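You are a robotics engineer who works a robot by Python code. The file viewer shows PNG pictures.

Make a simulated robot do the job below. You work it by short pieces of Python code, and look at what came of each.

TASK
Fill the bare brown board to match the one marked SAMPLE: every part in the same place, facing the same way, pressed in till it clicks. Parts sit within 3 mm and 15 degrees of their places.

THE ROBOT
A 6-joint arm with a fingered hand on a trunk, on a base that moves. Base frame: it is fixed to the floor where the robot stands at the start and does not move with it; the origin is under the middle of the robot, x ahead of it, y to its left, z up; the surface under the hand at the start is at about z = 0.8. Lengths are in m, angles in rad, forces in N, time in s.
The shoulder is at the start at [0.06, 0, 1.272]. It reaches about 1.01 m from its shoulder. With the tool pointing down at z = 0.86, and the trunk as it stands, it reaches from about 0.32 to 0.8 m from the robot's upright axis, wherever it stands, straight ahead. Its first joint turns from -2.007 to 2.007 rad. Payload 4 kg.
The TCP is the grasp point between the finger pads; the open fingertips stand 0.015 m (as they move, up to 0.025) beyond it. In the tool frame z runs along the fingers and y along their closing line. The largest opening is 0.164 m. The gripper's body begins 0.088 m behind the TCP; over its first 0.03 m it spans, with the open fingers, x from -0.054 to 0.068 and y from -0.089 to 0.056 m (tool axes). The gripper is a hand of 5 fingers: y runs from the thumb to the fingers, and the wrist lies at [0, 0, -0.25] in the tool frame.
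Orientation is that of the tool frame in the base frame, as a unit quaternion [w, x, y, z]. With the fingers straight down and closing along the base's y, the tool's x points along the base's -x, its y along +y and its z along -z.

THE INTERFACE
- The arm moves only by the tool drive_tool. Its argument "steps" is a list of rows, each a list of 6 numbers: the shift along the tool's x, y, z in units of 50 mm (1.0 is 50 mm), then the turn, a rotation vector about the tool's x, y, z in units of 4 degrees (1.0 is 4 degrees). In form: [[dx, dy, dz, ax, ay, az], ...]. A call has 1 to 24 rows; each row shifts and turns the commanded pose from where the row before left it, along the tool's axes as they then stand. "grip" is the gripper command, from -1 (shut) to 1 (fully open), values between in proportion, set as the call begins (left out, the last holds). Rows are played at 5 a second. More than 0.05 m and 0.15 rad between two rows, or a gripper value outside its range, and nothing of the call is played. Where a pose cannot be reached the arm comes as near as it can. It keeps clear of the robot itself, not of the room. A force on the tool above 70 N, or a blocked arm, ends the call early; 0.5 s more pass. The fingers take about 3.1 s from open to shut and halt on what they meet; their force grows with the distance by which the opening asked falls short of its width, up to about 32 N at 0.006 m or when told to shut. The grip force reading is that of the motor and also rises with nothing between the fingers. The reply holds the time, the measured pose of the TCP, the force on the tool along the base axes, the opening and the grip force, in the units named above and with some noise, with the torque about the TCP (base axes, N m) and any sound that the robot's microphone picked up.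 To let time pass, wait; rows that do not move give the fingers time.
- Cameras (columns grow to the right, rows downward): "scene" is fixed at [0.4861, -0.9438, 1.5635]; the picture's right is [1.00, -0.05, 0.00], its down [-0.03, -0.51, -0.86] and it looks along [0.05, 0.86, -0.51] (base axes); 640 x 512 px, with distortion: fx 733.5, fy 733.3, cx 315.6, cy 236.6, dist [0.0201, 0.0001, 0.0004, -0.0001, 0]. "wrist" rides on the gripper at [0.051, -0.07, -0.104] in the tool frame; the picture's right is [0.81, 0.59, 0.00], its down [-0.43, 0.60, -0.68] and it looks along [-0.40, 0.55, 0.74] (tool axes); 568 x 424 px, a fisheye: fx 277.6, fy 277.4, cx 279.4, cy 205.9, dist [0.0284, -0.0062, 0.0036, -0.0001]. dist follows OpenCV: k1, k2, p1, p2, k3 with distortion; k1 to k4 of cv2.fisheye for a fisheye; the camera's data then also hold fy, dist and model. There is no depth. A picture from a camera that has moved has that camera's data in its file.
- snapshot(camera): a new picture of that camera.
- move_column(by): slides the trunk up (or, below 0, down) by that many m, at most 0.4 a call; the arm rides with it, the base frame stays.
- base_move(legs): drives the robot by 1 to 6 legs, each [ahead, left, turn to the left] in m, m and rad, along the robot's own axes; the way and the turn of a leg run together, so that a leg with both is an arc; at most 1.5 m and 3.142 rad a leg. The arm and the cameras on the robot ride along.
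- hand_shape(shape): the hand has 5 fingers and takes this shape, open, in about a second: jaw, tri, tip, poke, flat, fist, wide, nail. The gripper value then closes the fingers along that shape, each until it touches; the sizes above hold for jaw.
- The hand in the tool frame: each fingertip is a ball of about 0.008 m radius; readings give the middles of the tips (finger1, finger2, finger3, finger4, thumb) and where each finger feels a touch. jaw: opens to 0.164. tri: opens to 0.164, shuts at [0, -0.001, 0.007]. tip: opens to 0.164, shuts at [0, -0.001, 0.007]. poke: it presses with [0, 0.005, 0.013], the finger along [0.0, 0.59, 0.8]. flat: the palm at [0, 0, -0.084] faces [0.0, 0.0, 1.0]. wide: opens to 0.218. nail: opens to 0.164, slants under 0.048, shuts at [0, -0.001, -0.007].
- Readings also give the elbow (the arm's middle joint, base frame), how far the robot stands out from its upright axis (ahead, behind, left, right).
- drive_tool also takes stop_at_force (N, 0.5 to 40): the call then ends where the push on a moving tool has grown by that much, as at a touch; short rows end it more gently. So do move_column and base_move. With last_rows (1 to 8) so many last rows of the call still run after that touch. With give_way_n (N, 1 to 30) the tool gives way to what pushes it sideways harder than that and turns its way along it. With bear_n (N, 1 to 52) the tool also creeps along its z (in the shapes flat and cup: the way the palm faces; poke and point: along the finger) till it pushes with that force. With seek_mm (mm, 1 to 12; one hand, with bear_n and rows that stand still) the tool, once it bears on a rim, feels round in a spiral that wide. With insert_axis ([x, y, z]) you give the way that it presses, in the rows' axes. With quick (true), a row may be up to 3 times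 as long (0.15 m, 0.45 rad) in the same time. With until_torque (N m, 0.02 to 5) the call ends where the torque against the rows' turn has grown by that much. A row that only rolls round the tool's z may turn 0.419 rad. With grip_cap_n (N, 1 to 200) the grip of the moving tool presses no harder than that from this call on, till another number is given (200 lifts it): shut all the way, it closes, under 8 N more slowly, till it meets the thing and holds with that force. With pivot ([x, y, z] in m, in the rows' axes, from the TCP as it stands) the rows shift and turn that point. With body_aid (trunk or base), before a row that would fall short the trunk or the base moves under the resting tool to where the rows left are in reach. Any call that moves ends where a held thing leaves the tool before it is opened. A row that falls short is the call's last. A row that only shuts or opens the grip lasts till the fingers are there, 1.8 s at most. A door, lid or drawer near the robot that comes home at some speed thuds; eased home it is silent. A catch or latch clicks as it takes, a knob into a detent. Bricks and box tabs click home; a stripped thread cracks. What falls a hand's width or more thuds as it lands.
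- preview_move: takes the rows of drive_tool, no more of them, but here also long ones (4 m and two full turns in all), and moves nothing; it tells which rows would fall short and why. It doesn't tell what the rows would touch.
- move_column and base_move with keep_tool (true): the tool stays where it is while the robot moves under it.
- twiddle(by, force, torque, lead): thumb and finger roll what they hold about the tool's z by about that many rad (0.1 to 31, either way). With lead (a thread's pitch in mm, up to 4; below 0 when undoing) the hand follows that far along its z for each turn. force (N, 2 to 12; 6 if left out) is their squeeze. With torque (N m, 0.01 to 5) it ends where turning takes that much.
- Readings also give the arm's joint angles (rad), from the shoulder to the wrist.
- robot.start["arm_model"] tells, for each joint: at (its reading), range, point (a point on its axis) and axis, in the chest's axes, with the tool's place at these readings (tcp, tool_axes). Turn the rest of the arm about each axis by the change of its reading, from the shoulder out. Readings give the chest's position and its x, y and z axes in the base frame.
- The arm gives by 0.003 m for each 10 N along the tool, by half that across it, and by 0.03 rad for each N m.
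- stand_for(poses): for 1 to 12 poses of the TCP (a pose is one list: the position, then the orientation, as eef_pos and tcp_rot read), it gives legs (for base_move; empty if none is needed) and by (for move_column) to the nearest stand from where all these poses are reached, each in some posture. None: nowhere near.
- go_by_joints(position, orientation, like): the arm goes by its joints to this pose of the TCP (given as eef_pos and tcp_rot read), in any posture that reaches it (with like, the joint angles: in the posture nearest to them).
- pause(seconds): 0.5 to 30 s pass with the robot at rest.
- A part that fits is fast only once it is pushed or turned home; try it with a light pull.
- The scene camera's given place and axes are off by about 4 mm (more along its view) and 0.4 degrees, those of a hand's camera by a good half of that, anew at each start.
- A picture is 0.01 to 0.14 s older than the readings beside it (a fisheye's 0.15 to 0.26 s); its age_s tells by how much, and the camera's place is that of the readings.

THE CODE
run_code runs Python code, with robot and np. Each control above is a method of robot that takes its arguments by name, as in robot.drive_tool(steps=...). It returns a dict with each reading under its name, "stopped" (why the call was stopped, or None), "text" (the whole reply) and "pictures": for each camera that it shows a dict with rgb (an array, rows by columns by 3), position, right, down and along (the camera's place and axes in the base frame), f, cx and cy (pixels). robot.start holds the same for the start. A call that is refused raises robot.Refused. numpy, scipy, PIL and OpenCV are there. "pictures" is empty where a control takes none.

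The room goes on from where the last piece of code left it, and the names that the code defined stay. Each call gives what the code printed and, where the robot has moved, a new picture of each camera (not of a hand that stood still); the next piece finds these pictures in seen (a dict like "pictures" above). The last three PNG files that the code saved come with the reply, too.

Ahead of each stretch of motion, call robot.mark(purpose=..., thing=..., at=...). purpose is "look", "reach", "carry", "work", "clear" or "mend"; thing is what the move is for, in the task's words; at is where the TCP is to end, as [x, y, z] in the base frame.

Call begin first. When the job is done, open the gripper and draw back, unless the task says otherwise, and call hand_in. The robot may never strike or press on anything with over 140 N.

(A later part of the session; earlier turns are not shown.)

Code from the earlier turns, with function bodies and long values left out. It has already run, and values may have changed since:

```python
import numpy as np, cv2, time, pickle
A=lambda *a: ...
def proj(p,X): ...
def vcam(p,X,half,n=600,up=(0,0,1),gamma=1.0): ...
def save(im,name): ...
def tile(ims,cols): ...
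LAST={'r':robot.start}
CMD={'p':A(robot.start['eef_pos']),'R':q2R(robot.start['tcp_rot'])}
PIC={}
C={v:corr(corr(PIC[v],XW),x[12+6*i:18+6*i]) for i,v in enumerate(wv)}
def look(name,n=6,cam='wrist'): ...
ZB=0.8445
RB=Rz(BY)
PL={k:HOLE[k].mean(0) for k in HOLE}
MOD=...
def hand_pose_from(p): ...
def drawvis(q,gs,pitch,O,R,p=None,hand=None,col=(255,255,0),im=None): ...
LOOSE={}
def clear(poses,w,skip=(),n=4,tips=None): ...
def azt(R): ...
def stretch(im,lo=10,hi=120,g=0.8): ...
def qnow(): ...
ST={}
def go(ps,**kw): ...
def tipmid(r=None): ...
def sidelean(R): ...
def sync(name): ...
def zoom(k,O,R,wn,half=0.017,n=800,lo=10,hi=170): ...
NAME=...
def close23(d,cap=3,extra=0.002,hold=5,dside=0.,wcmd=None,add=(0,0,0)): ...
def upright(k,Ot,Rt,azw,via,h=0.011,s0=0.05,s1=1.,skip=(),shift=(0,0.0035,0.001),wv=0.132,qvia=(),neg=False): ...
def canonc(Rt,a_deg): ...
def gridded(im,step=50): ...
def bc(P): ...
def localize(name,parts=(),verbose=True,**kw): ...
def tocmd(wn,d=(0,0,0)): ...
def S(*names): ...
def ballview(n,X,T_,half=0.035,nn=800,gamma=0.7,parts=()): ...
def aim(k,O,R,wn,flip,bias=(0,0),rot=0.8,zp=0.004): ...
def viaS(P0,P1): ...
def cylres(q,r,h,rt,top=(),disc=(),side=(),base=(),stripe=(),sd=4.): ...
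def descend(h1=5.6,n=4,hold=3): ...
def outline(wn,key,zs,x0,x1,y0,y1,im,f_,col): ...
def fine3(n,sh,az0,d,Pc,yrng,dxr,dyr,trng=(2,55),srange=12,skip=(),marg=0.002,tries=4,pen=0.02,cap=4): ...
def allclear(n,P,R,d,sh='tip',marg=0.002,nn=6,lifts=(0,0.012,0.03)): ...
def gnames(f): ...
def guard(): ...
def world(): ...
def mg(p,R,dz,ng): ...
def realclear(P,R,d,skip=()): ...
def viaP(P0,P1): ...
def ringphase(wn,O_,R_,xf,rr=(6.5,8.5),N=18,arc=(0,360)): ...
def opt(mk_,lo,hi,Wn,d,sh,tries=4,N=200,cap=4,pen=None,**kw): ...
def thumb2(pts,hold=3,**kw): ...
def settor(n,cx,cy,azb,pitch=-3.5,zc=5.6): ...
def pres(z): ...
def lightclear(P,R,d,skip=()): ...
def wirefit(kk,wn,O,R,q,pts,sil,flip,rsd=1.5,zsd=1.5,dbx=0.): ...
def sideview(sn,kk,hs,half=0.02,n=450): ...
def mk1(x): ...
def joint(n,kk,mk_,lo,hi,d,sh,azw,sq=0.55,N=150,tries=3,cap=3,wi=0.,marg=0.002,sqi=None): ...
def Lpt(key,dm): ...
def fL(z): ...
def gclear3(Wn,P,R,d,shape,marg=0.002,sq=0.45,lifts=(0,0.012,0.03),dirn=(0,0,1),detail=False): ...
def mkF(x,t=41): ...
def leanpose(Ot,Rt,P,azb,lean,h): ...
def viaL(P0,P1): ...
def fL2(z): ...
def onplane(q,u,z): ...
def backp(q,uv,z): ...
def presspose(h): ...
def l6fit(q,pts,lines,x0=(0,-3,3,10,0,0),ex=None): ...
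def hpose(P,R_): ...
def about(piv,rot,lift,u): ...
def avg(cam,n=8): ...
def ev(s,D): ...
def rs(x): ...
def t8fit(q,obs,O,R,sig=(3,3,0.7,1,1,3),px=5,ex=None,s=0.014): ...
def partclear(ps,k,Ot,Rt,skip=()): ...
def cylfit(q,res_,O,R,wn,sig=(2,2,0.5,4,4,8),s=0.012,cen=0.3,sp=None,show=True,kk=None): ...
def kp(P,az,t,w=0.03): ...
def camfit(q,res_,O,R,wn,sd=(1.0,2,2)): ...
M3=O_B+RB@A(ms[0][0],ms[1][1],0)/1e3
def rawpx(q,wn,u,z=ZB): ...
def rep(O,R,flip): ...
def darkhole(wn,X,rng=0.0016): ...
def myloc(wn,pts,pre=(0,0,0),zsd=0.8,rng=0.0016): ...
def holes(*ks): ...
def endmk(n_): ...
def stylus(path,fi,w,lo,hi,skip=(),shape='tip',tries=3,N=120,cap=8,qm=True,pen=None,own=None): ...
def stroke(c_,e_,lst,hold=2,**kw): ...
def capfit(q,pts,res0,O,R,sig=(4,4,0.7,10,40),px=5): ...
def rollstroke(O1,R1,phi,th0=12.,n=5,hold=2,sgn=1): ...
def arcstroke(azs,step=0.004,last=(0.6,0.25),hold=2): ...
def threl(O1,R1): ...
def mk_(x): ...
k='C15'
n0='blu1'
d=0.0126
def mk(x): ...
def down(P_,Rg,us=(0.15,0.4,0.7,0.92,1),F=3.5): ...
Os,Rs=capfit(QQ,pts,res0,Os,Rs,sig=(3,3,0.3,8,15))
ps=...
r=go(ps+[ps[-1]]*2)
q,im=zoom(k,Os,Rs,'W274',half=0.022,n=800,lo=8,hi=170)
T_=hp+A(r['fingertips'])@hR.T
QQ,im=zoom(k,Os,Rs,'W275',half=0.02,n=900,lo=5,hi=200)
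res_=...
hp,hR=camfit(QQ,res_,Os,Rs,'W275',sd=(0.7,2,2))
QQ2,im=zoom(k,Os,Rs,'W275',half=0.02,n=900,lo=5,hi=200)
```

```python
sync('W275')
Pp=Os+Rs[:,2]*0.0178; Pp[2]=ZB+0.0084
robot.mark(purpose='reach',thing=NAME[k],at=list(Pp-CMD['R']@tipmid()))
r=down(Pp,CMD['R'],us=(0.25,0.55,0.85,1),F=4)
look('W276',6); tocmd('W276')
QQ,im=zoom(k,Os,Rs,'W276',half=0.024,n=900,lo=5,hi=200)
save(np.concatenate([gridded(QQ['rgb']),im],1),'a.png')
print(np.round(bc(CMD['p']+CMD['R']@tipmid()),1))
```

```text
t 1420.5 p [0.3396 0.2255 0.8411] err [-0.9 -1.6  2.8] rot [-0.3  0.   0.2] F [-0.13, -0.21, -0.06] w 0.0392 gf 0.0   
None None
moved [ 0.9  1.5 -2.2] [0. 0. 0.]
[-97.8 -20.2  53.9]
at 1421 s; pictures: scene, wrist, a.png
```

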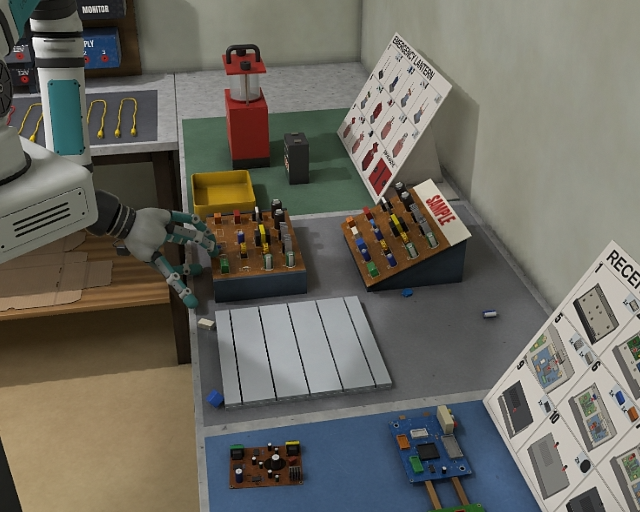

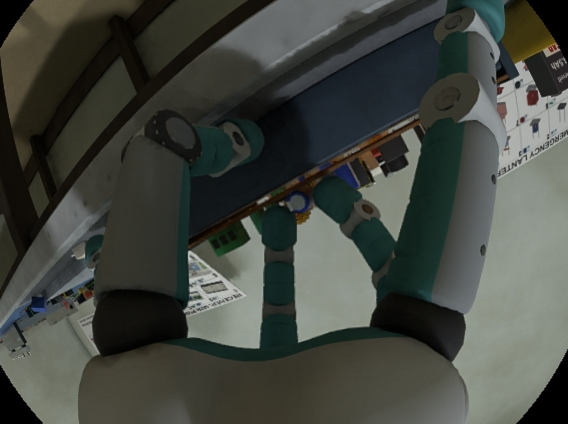

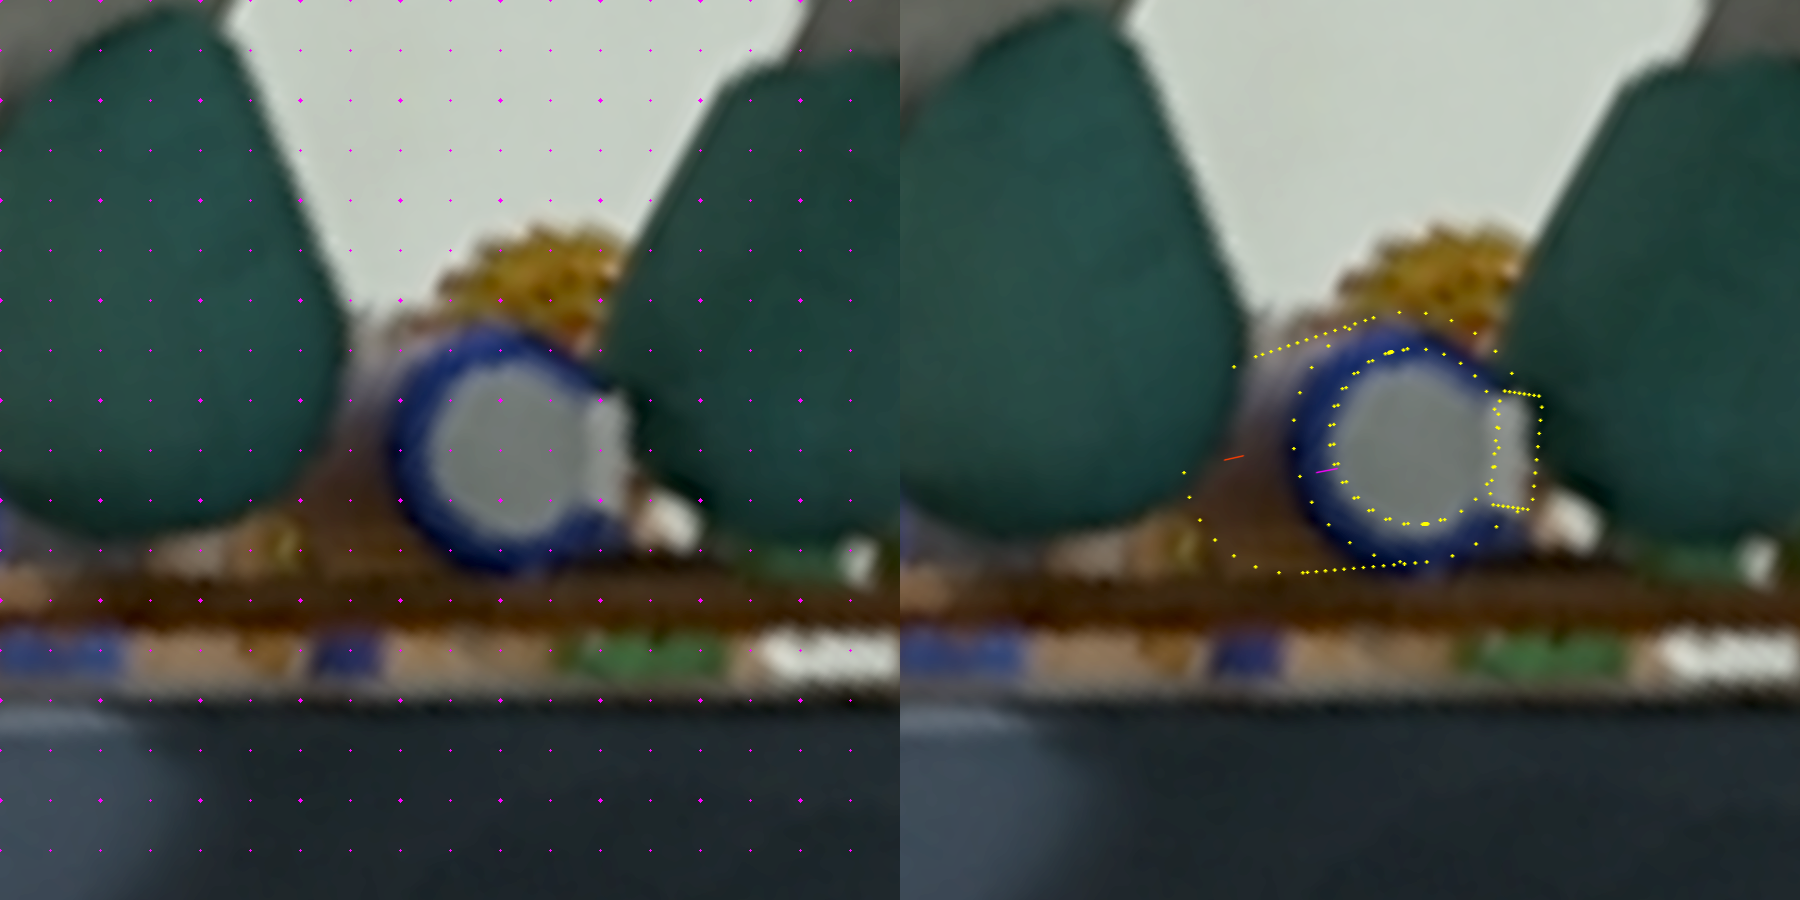

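```python
robot.mark(purpose='reach',thing=NAME[k],at=list(CMD['p']))
r=close23(d,3.5,extra=0.0025,add=(0,0,-0.0006))
look('W277',6); tocmd('W277')
QQ,im=zoom(k,Os,Rs,'W277',half=0.024,n=900,lo=5,hi=200)
save(np.concatenate([gridded(QQ['rgb']),im],1),'a.png')
print(np.round(bc(CMD['p']+CMD['R']@tipmid()),1), r.get('touch'))
```

```text
t 1422.4 p [0.3435 0.2267 0.8447] err [-0.6 -1.   1.6] rot [-0.2 -0.1  0.3] F [-0.6, -0.8, 1.1] w 0.024 gf 4.1   {2: [7.5, 13.5, 7.1], 3: [-7.7, 12.4, 9.8]}
  tips [[13.0, 14.8, 6.0], [-12.1, 13.8, 5.8], [-0.3, -16.1, 5.0]]
moved [ 0.2  0.2 -2.2] [0. 0. 0.]
[-99.1 -19.7  52.7] [None, [0.0075, 0.0135, 0.0071], [-0.0077, 0.0124, 0.0098], None, None]
at 1424 s; pictures: scene, wrist, a.png
```

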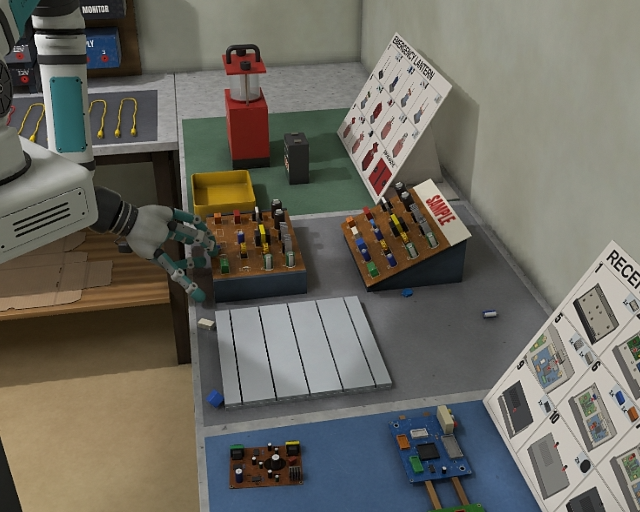

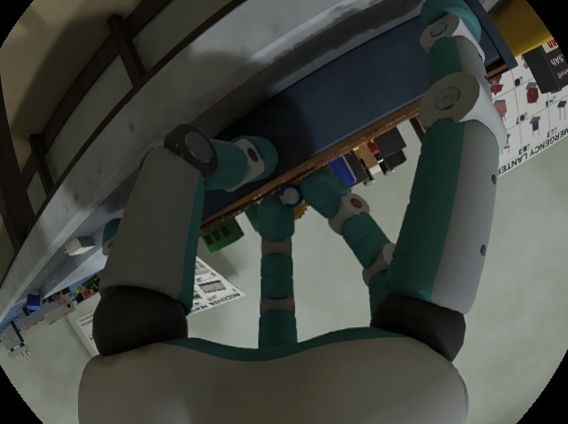

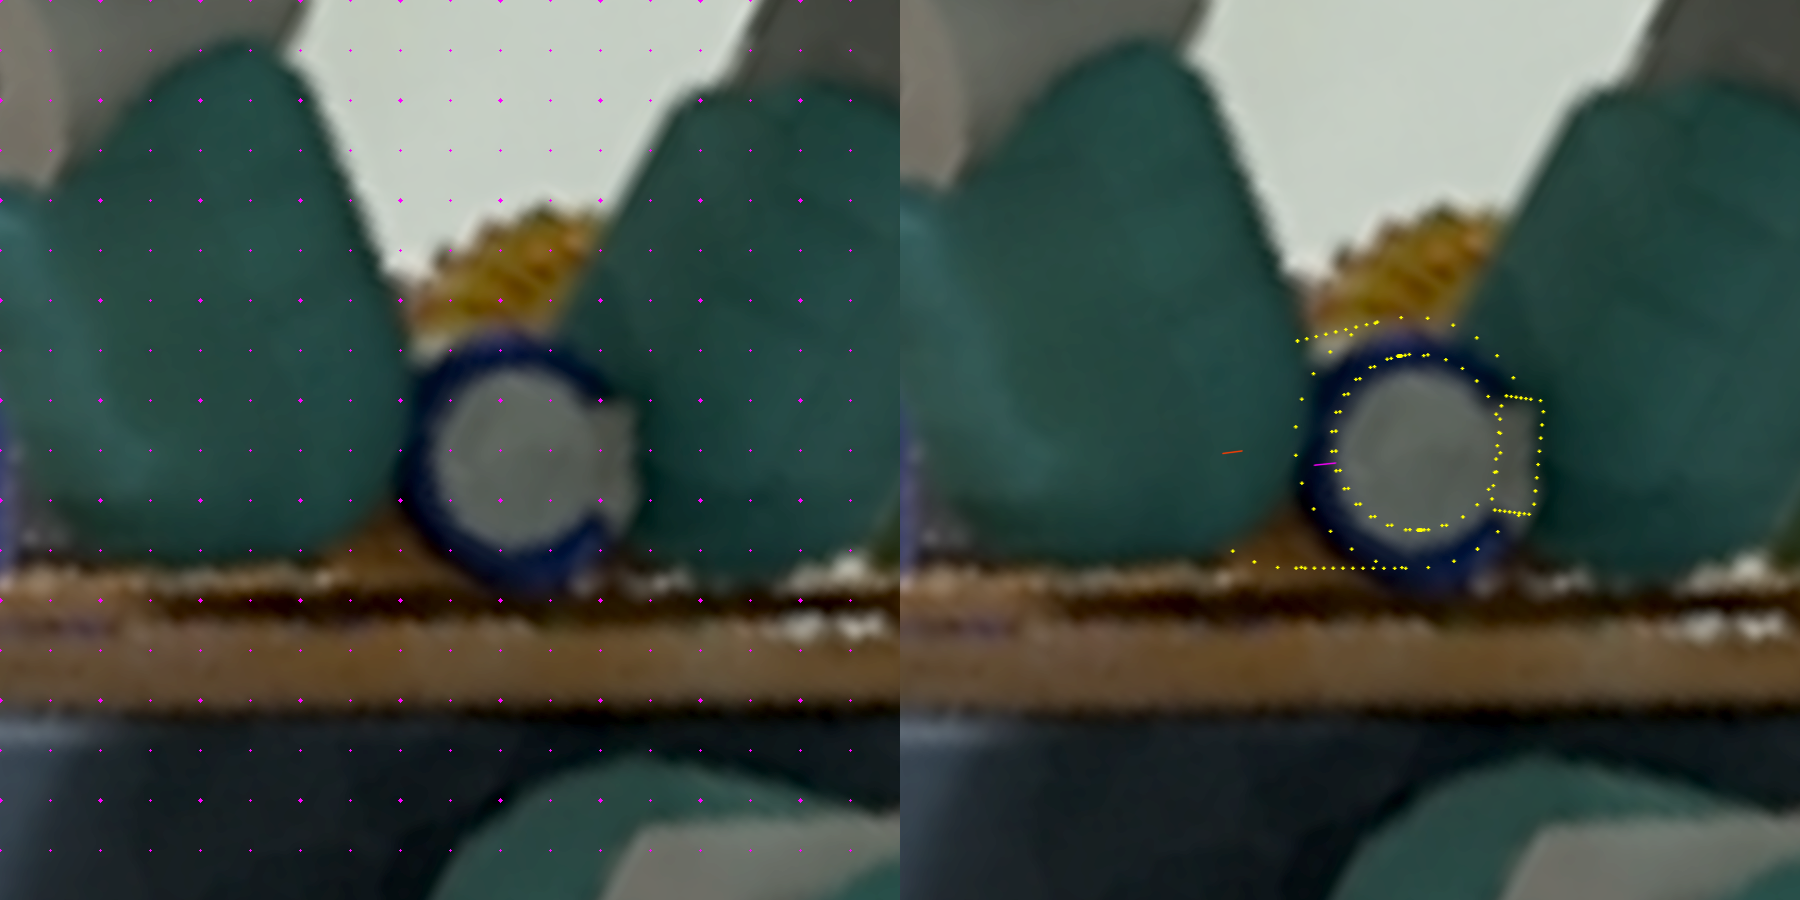

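```python
res_=cylres(QQ,6.3,21.3,4.4,top=[(395,470),(510,330),(530,592),(430,550)],disc=[(432,455),(515,365),(520,548)],base=[])
hp,hR=camfit(QQ,res_,Os,Rs,'W277',sd=(0.7,2,2)); sync('W277')
s=((hp+hR@tipmid())-Os)@Rs[:,2]; print('s',s, 'tips',np.round((hp+A(LAST['r']['fingertips'])[[1,2]]@hR.T-Os)@Rs*1e3,1).tolist())
Rt=canonc(hR.T@Rs,56); Ot=hR.T@(Os-hp); print(np.round(Ot*1e3,1), np.round((tipmid()*A(0,1,1)-Rt[:,2]*s)*1e3,1))
LOOSE.pop(n0,None); print(LOOSE.keys())
ps,flip,Ot2,ok=upright(k,Ot,Rt,190.,viaL,shift=(0,0,0),wv=0.19,neg=False,s0=0.1)
print(len(ps),ok,partclear(ps,k,Ot,Rt))
```

```text
part seen off by [-0.42  0.17 -0.87] res [-0.3  0.8  2.   0.1  0.4  1.3  0.2]
hand-cmd (board) [ 0.4 -0.2  0.9]
s 0.01871338138345861 tips [[-0.6, -13.1, 18.4], [-2.7, 11.9, 19.0]]
[-0.1 23.3 22.4] [ 0.  24.8 21.4]
dict_keys(['blu2', 'V12', 'K18', 'F17'])
flip 0 [-166.5   34. ] side 0.0 [-0.09  0.79  0.    2.4  -2.54  0.63  0.05] 0.17
19 rows, max 13 mm 0.19 rad clear [(5.2, 'board', 'f3.0', 0), (11.0, 'bJ20', 'f3.1', 18), (11.6, 'table', 'f4.0', 4)]
  at the end [(1.1, 'bJ20', 'f3.1', 0), (3.6, 'bC10', 'th.n', 0), (7.7, 'board', 'f2.n', 0)]
  part clear [(7.0, 'board'), (24.2, 'bJ20'), (25.9, 'bC10')]
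   every row is in reach
19 True [(4.3, 'board', 0), (24.0, 'bJ20', 11), (25.9, 'bC10', 16), (27.8, 'bL14', 10), (35.0, 'bC13', 0)]
at 1426 s; pictures: scene, wrist
```

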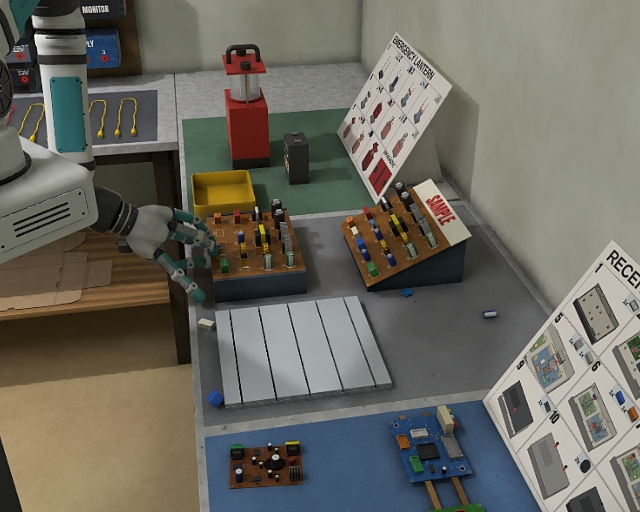

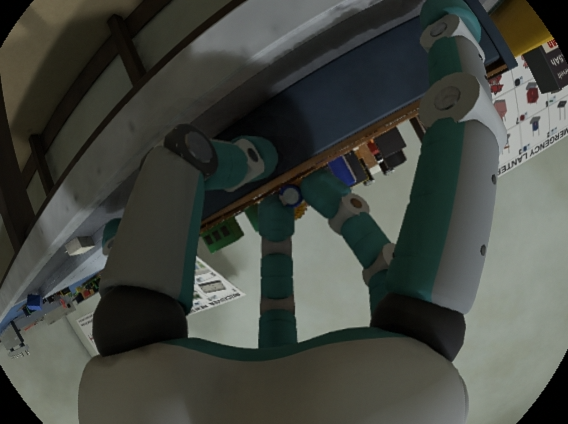

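```python
robot.mark(purpose='carry',thing=NAME[k],at=list(ps[-1][0]))
r=go(ps+[ps[-1]]*2)
print(r.get('touch'))
look('W278',8)
hp,hR=hand_pose_from(C['W278']); O,R=hp+hR@Ot,hR@Rt
QQ,im=zoom(k,O,R,'W278',half=0.024,n=900,lo=5,hi=200)
save(np.concatenate([gridded(QQ['rgb']),im],1),'a.png')
save(cv2.resize(PIC['W278']['rgb'],None,fx=2.5,fy=2.5,interpolation=cv2.INTER_CUBIC),'b.png')
```

```text
t 1431.1 p [0.4285 0.1711 0.8875] err [-1.6 -0.2  0.4] rot [-0.1 -0.2 -0.1] F [-0.29, -0.21, -0.17] w 0.024 gf 3.3   {2: [7.0, 12.7, 6.6], 3: [-5.9, 12.2, 6.9]}
  q [-0.101, 0.784, 0.0, 2.405, -2.527, 0.637, 0.051]
[None, [0.007, 0.0127, 0.0066], [-0.0059, 0.0122, 0.0069], None, None]
at 1434 s; pictures: scene, wrist, a.png, b.png
```

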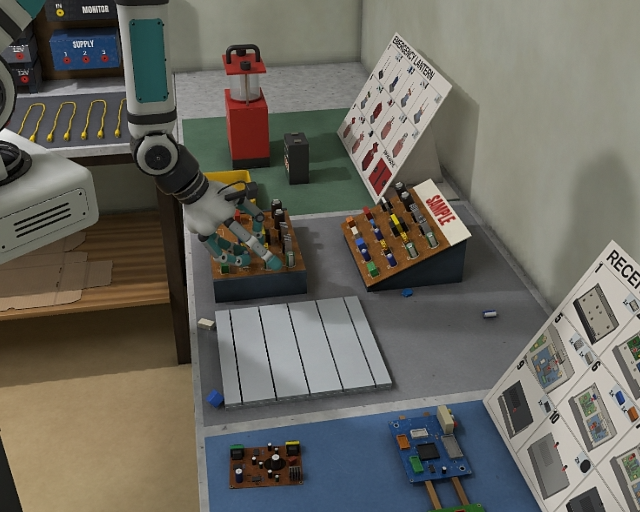

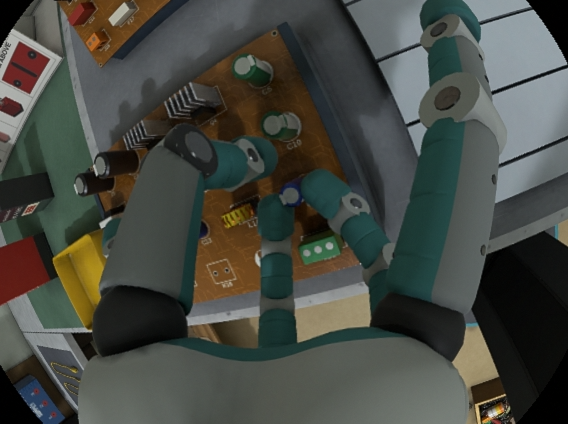

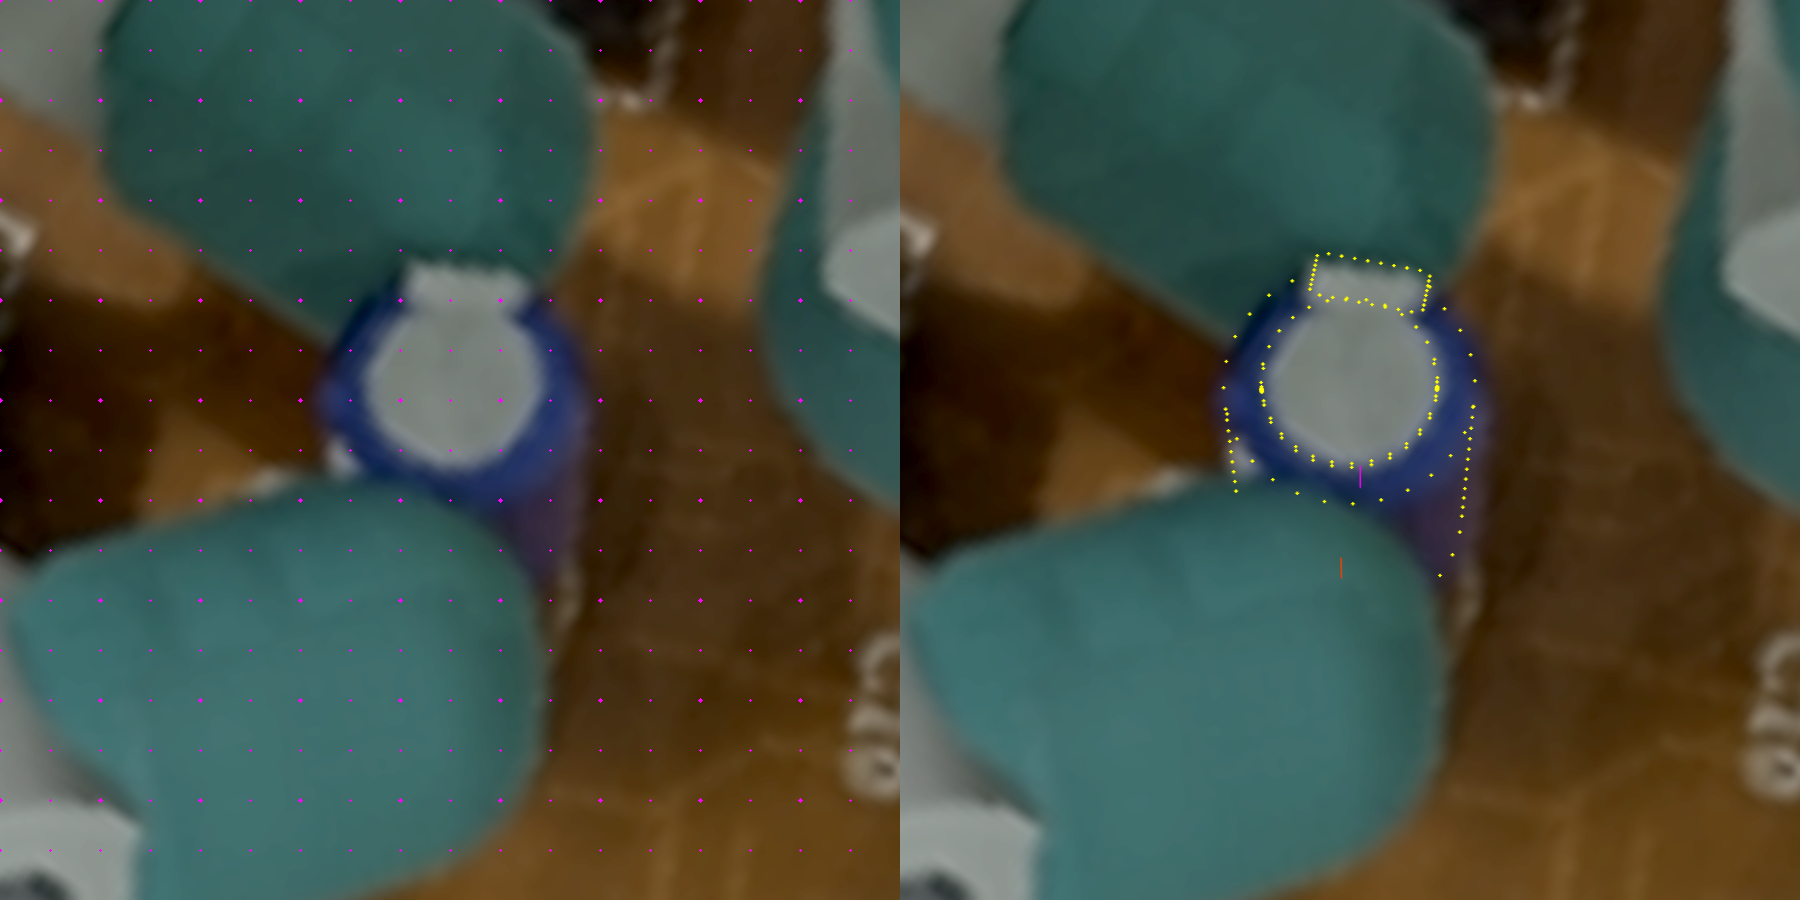

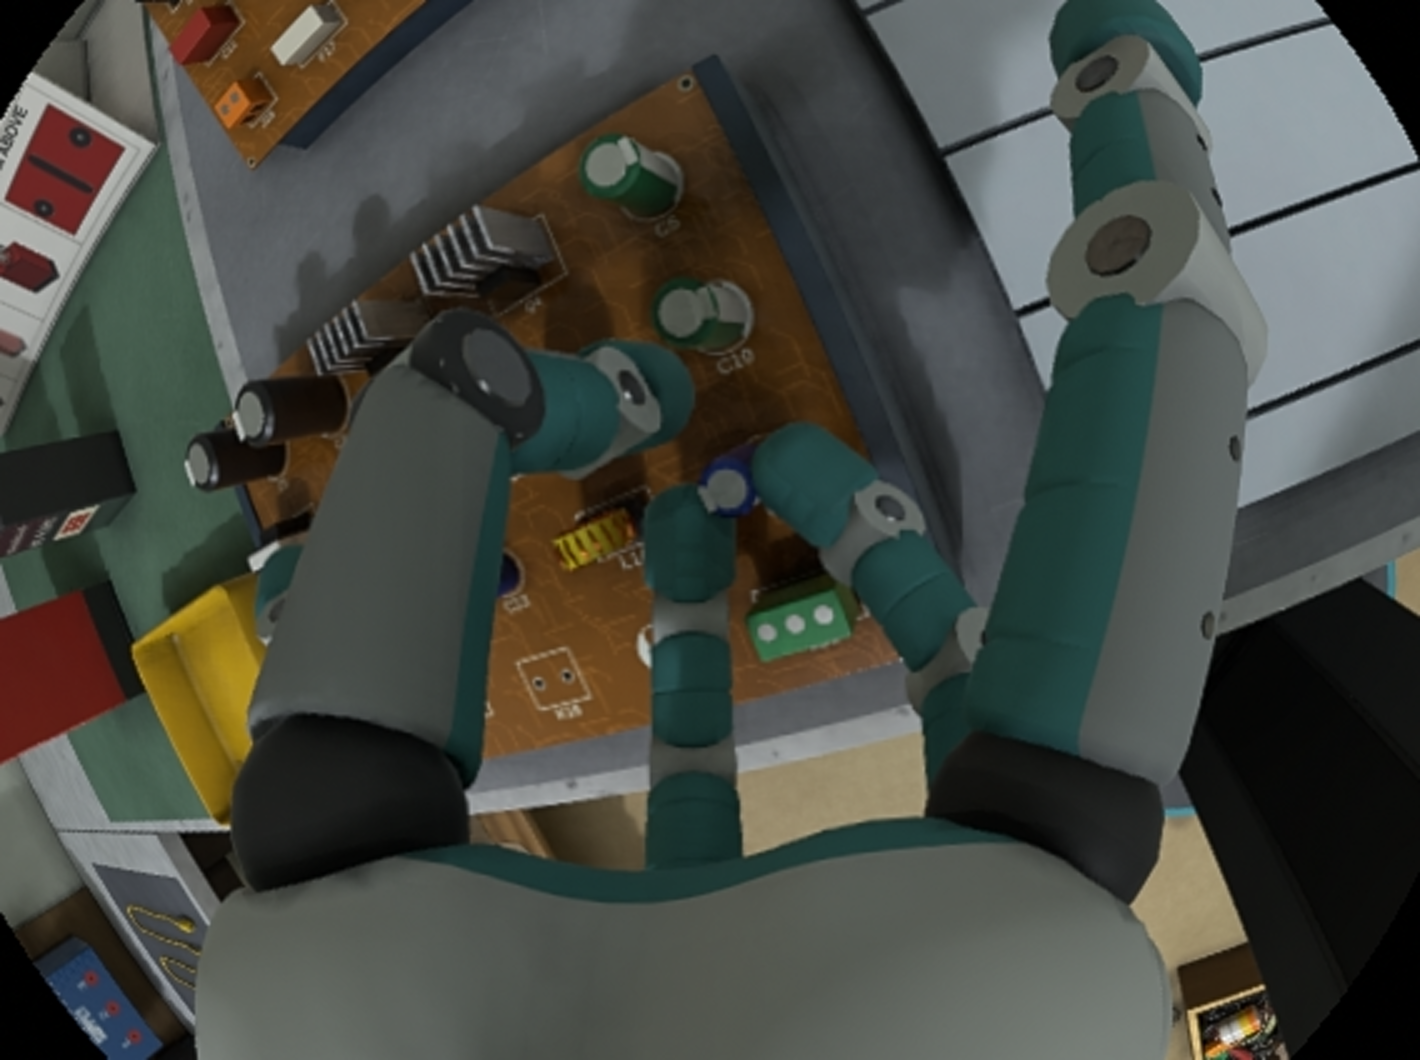

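```python
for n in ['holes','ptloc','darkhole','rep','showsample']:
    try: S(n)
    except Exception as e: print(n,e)
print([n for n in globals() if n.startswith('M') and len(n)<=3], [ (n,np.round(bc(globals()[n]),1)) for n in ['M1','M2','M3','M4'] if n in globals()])
localize('W278'); hp,hR=hand_pose_from(C['W278']); print('hand-cmd',np.round(RB.T@(hp-CMD['p'])*1e3,1))
look('S135',10,'scene')
O,R=hp+hR@Ot,hR@Rt
q2=vcam(C['S135'],O+R[:,2]*0.008,0.03,900); q2['rgb']=stretch(q2['rgb'],5,170,0.75)
im=drawvis(q2,MOD[k]['g'],MOD[k]['pitch'],O,R)
save(np.concatenate([gridded(q2['rgb']),im],1),'a.png')
```

```text
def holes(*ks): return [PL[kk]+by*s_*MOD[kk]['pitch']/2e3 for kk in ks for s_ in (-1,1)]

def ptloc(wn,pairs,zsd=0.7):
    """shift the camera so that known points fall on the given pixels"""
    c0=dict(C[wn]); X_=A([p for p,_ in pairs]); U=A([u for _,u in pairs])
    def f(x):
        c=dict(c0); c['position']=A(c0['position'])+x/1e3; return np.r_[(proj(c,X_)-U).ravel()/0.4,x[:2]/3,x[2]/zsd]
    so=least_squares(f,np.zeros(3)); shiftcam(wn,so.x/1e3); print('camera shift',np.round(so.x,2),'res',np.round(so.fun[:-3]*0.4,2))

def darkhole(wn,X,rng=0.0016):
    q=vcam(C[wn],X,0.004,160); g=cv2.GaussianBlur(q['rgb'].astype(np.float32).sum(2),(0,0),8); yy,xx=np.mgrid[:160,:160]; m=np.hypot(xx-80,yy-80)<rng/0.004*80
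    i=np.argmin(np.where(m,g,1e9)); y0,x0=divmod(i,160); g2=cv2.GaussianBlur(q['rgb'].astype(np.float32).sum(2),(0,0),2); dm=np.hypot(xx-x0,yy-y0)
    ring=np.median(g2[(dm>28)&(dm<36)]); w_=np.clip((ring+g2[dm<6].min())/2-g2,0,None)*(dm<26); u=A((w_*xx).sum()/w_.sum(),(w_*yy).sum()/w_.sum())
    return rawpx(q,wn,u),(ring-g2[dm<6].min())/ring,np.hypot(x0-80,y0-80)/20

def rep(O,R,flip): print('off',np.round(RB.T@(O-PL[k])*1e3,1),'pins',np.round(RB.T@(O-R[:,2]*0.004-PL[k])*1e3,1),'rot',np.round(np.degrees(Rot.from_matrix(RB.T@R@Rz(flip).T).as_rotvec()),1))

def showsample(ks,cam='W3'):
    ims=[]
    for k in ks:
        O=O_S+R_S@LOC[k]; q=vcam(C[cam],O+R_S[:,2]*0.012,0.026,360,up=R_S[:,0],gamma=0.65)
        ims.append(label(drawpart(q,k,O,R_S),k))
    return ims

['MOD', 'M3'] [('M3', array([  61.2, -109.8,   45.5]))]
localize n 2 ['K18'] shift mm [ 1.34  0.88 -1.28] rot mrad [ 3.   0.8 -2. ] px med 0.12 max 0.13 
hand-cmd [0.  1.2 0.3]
at 1438 s; pictures: a.png
```

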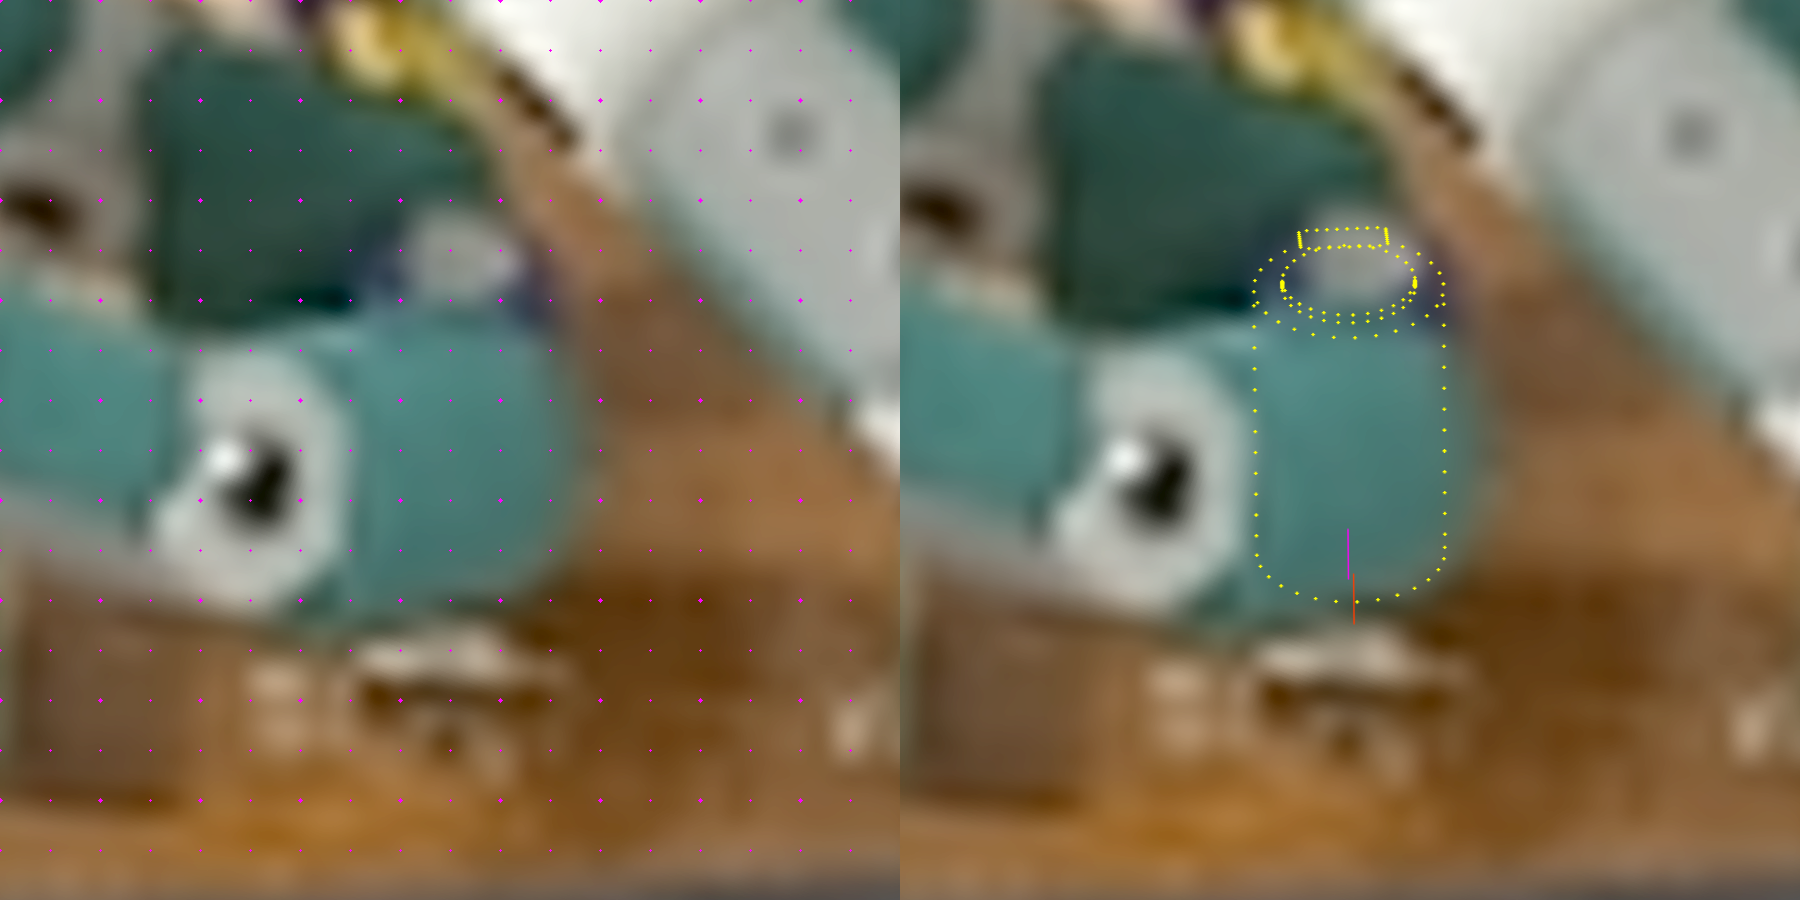

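```python
hp,hR=myloc('W278',holes('K18')+[M3],pre=(0.0012,0.0009,-0.001))
print('hand-cmd board',np.round(RB.T@(hp-CMD['p'])*1e3,1))
O,R=hp+hR@Ot,hR@Rt
QQ,im=zoom(k,O,R,'W278',half=0.018,n=900,lo=5,hi=150)
# silk ring of the place
th=np.linspace(0,2*np.pi,49)
print({kk:(v if kk!='g' else len(v)) for kk,v in MOD[k].items()})
for rr,col in ((7.8,(255,0,0)),):
    for u in proj(QQ,PL[k]+np.c_[np.cos(th),np.sin(th),0*th]*rr/1e3): cv2.circle(im,(int(u[0]),int(u[1])),2,col,-1)
for u in proj(QQ,A(holes(k))): cv2.circle(im,(int(u[0]),int(u[1])),6,(0,255,255),1)
save(np.concatenate([gridded(QQ['rgb']),im],1),'a.png')
print(np.round(proj(q2,A(holes(k)))))
rep(O,R,0)
```

```text
hole contrast 0.78 off 0.9;   hole contrast 0.66 off 0.9;   hole contrast 0.75 off 0.8;
camera shift [ 0.68 -0.48 -0.22] res [ 0.12 -0.03  0.34  0.06 -0.35 -0.07]
hand-cmd [0.1 0.9 0.5]
hand-cmd board [0.2 0.9 0.5]
{'g': 3, 'pitch': np.float64(5.604242004335996)}
[[450. 724.]
 [445. 679.]]
off [ 0.3  0.9 11.4] pins [0.3 0.9 7.4] rot [-0.  -0.2 -0. ]
at 1438 s; pictures: a.png
```

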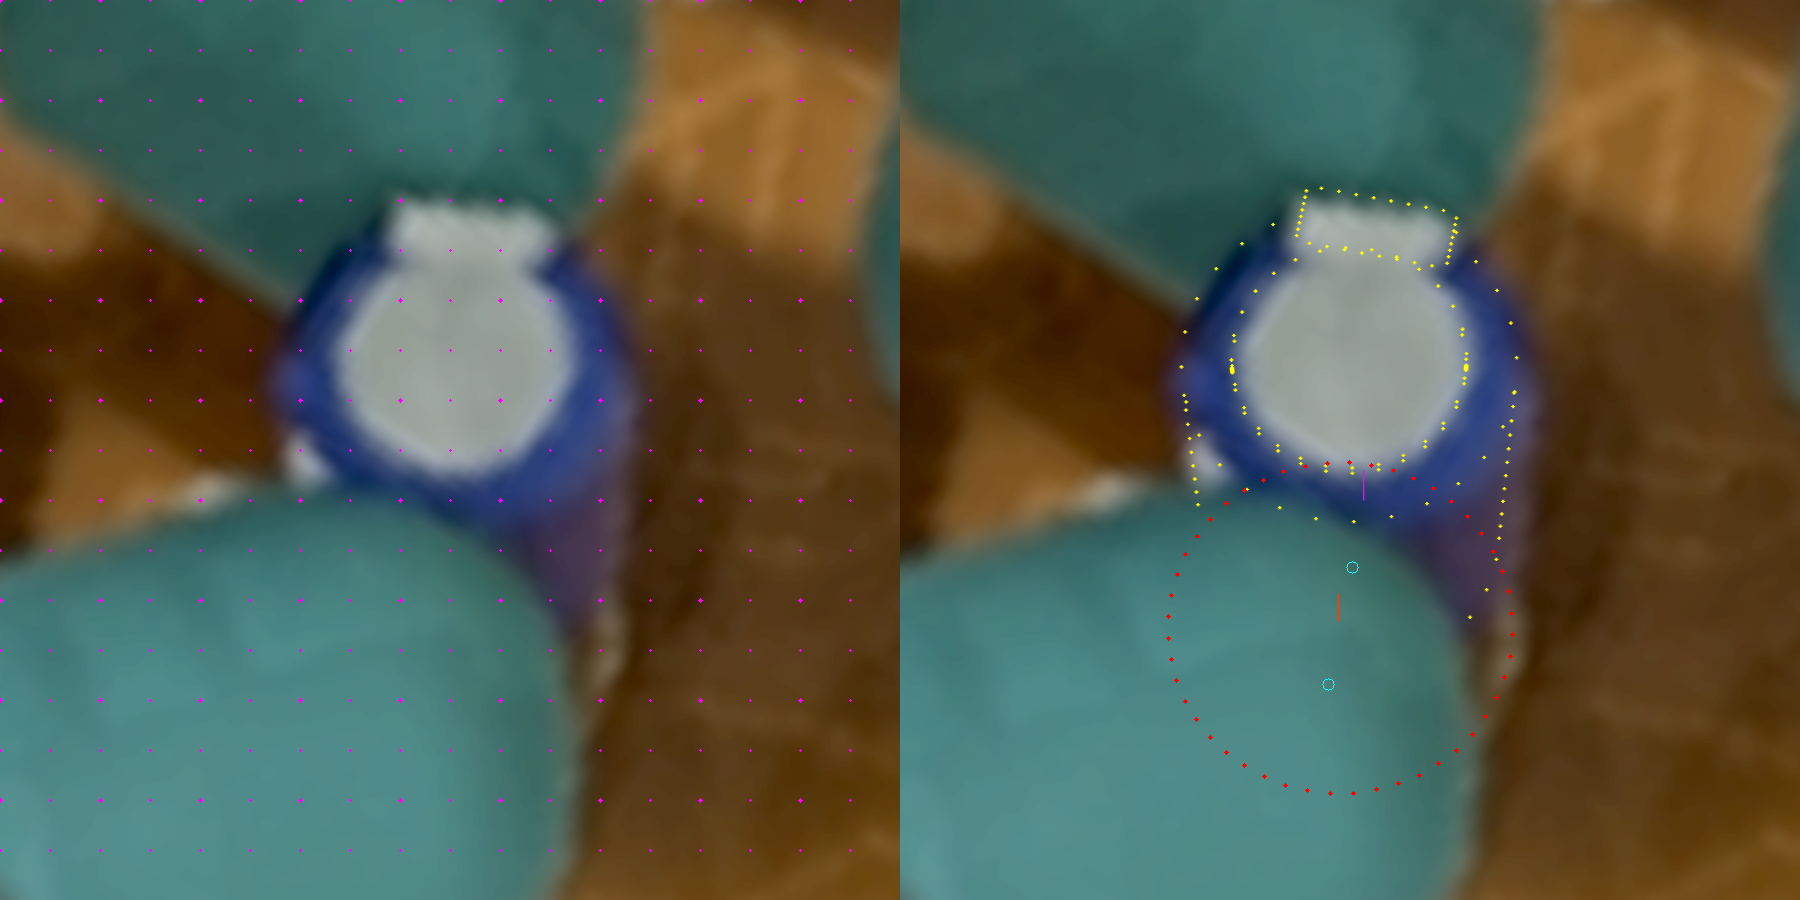

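```python
res_=cylres(QQ,6.85,21.3,4.5,top=[(270,385),(640,385),(610,295),(305,290)],disc=[(335,360),(576,360),(455,474),(375,440),(540,435)],side=[(632,470),(615,570)],base=[(582,632)],stripe=[])
# stripe corners
print([np.round(A(g_[1] if False else 0),1) for g_ in []]); print(MOD[k]['g'])
```

```text
[]
[('c', 6.3, 0, 20.7), ('c', 4.4, 20.69, 21.3), ('b', -2.9, 2.9, 4.2, 6.5, 0.5, 21.3)]
at 1438 s; pictures: none, as the robot has not moved
```

```python
res_=cylres(QQ,6.85,21.3,4.5,top=[(270,385),(640,385),(610,295),(305,290)],disc=[(335,360),(576,360),(455,474),(375,440),(540,435)],side=[(632,470),(615,570)],base=[(582,632)],stripe=[((397,198),(2.9,6.5,21.3)),((556,214),(-2.9,6.5,21.3))])
print(np.round(proj(QQ,O+A([(2.9,6.5,21.3),(-2.9,6.5,21.3)])/1e3@R.T)))
```

```text
[[557. 213.]
 [407. 185.]]
at 1438 s; pictures: none, as the robot has not moved
```

```python
res_=cylres(QQ,6.85,21.3,4.5,top=[(270,385),(640,385),(610,295),(305,290)],disc=[(335,360),(576,360),(455,474),(375,440),(540,435)],side=[(632,470),(615,570)],base=[(582,632)],stripe=[((397,198),(-2.9,6.5,21.3)),((556,214),(2.9,6.5,21.3))])
O,R,Ot,Rt=cylfit(QQ,res_,O,R,'W278',s=0.018,sp=(18.5,1.0))
rep(O,R,0)
print(aim(k,O,R,'W278',0)); p0,R_=ST['zero']; print(np.round(azt(R_),1),sidelean(R_),np.round(RB.T@(p0-CMD['p'])*1e3,1))
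print(clear([(p0-A(0,0,0.001),R_)],LAST['r']['width'],n=4))
print(np.round(proj(q2,A([O+R[:,2]*0.0213]))))
```

```text
res [ 1.   0.7 -2.  -2.1  0.1  0.1 -0.4 -1.3 -1.5 -0.9  1.3  0.1  0.7 -0.5 -0.6 -0.3] moved [ 0.3 -0.2 -0.1 -0.4 -0.   4.1]
tips in part [[-1.4, -12.4, 18.9], [-2.2, 12.1, 19.3]] axis in hand [-0.007 -0.56  -0.829] y [-1.   -0.03  0.03]
off [ 0.6  0.6 11.3] pins [0.6 0.5 7.3] rot [-0.5 -0.2  4.1]
11.310987472798129
[-169.8   33.9] -0.37877449639608113 [ -0.5  -1.1 -11.3]
[(1.2, 'bJ20', 'f3.1', 0), (4.0, 'bC10', 'th.n', 0), (7.0, 'board', 'f2.n', 0), (14.5, 'bL14', 'f3.0', 0)]
[[455. 282.]]
at 1438 s; pictures: a.png
```

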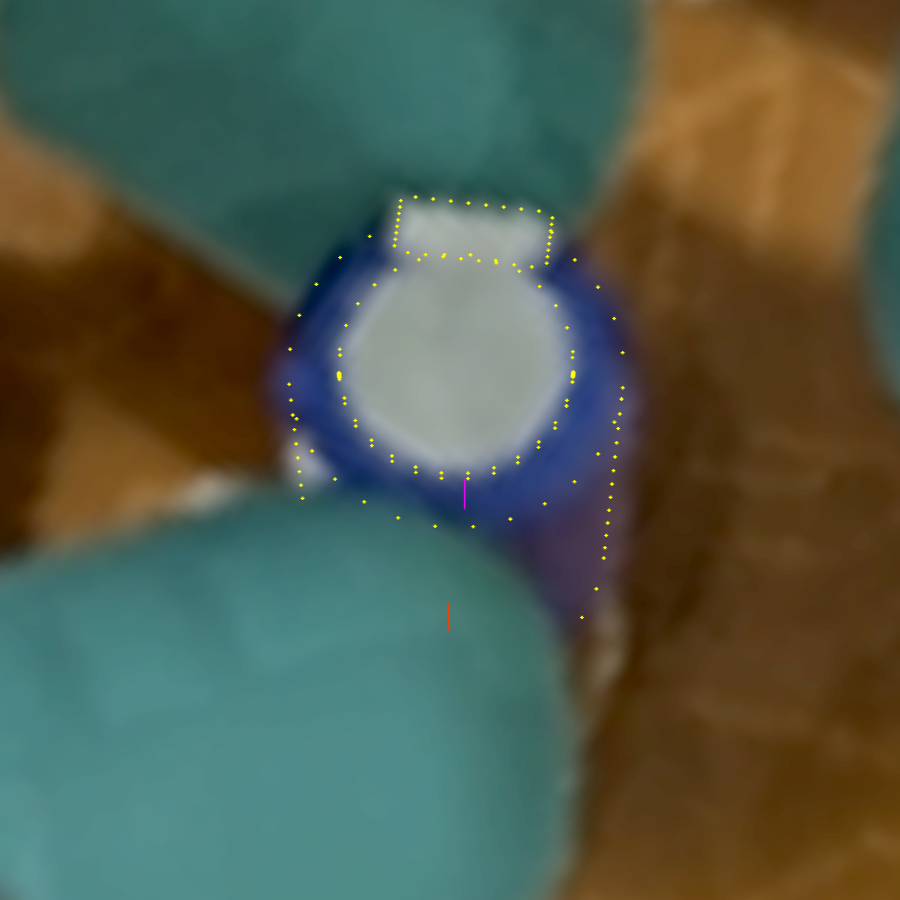

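```python
r=descend(6.0)
look('W279',8); hp,hR=myloc('W279',holes('K18')+[M3],pre=(0.0016,0.0004,-0.001))
O,R=hp+hR@Ot,hR@Rt; rep(O,R,0)
QQ,im=zoom(k,O,R,'W279',half=0.018,n=900,lo=5,hi=150)
def ring(im,q,rr,kk=None):
    kk=kk or k; th=np.linspace(0,2*np.pi,49)
    for u in proj(q,PL[kk]+np.c_[np.cos(th),np.sin(th),0*th]*rr/1e3): cv2.circle(im,(int(u[0]),int(u[1])),2,(255,0,0),-1)
    for u in proj(q,A(holes(kk))): cv2.circle(im,(int(u[0]),int(u[1])),6,(0,255,255),1)
ring(im,QQ,7.8)
save(np.concatenate([gridded(QQ['rgb']),im],1),'a.png')
look('S136',10,'scene')
q2=vcam(C['S136'],O+R[:,2]*0.008,0.03,900); q2['rgb']=stretch(q2['rgb'],5,170,0.75)
im=drawvis(q2,MOD[k]['g'],MOD[k]['pitch'],O,R); ring(im,q2,7.8)
save(np.concatenate([gridded(q2['rgb']),im],1),'b.png')
```

```text
t 1439.9 p [0.4292 0.1703 0.8831] err [-0.6  0.2  1.3] rot [-0.2 -0.1  0.1] F [0.01, -0.02, -0.15] w 0.024 gf 3.2   {2: [6.8, 12.4, 7.0], 3: [-5.6, 12.1, 6.8]}
   hole contrast 0.81 off 0.6;   hole contrast 0.64 off 0.7;   hole contrast 0.74 off 0.3;
camera shift [-0.43  0.13  0.55] res [ 0.15  0.02  0.13  0.14 -0.26 -0.14]
hand-cmd [0.5 0.8 0.6]
off [ 0.4 -0.3  6.2] pins [ 0.4 -0.3  2.2] rot [-0.3  0.   1.1]
at 1446 s; pictures: scene, wrist, a.png, b.png
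```

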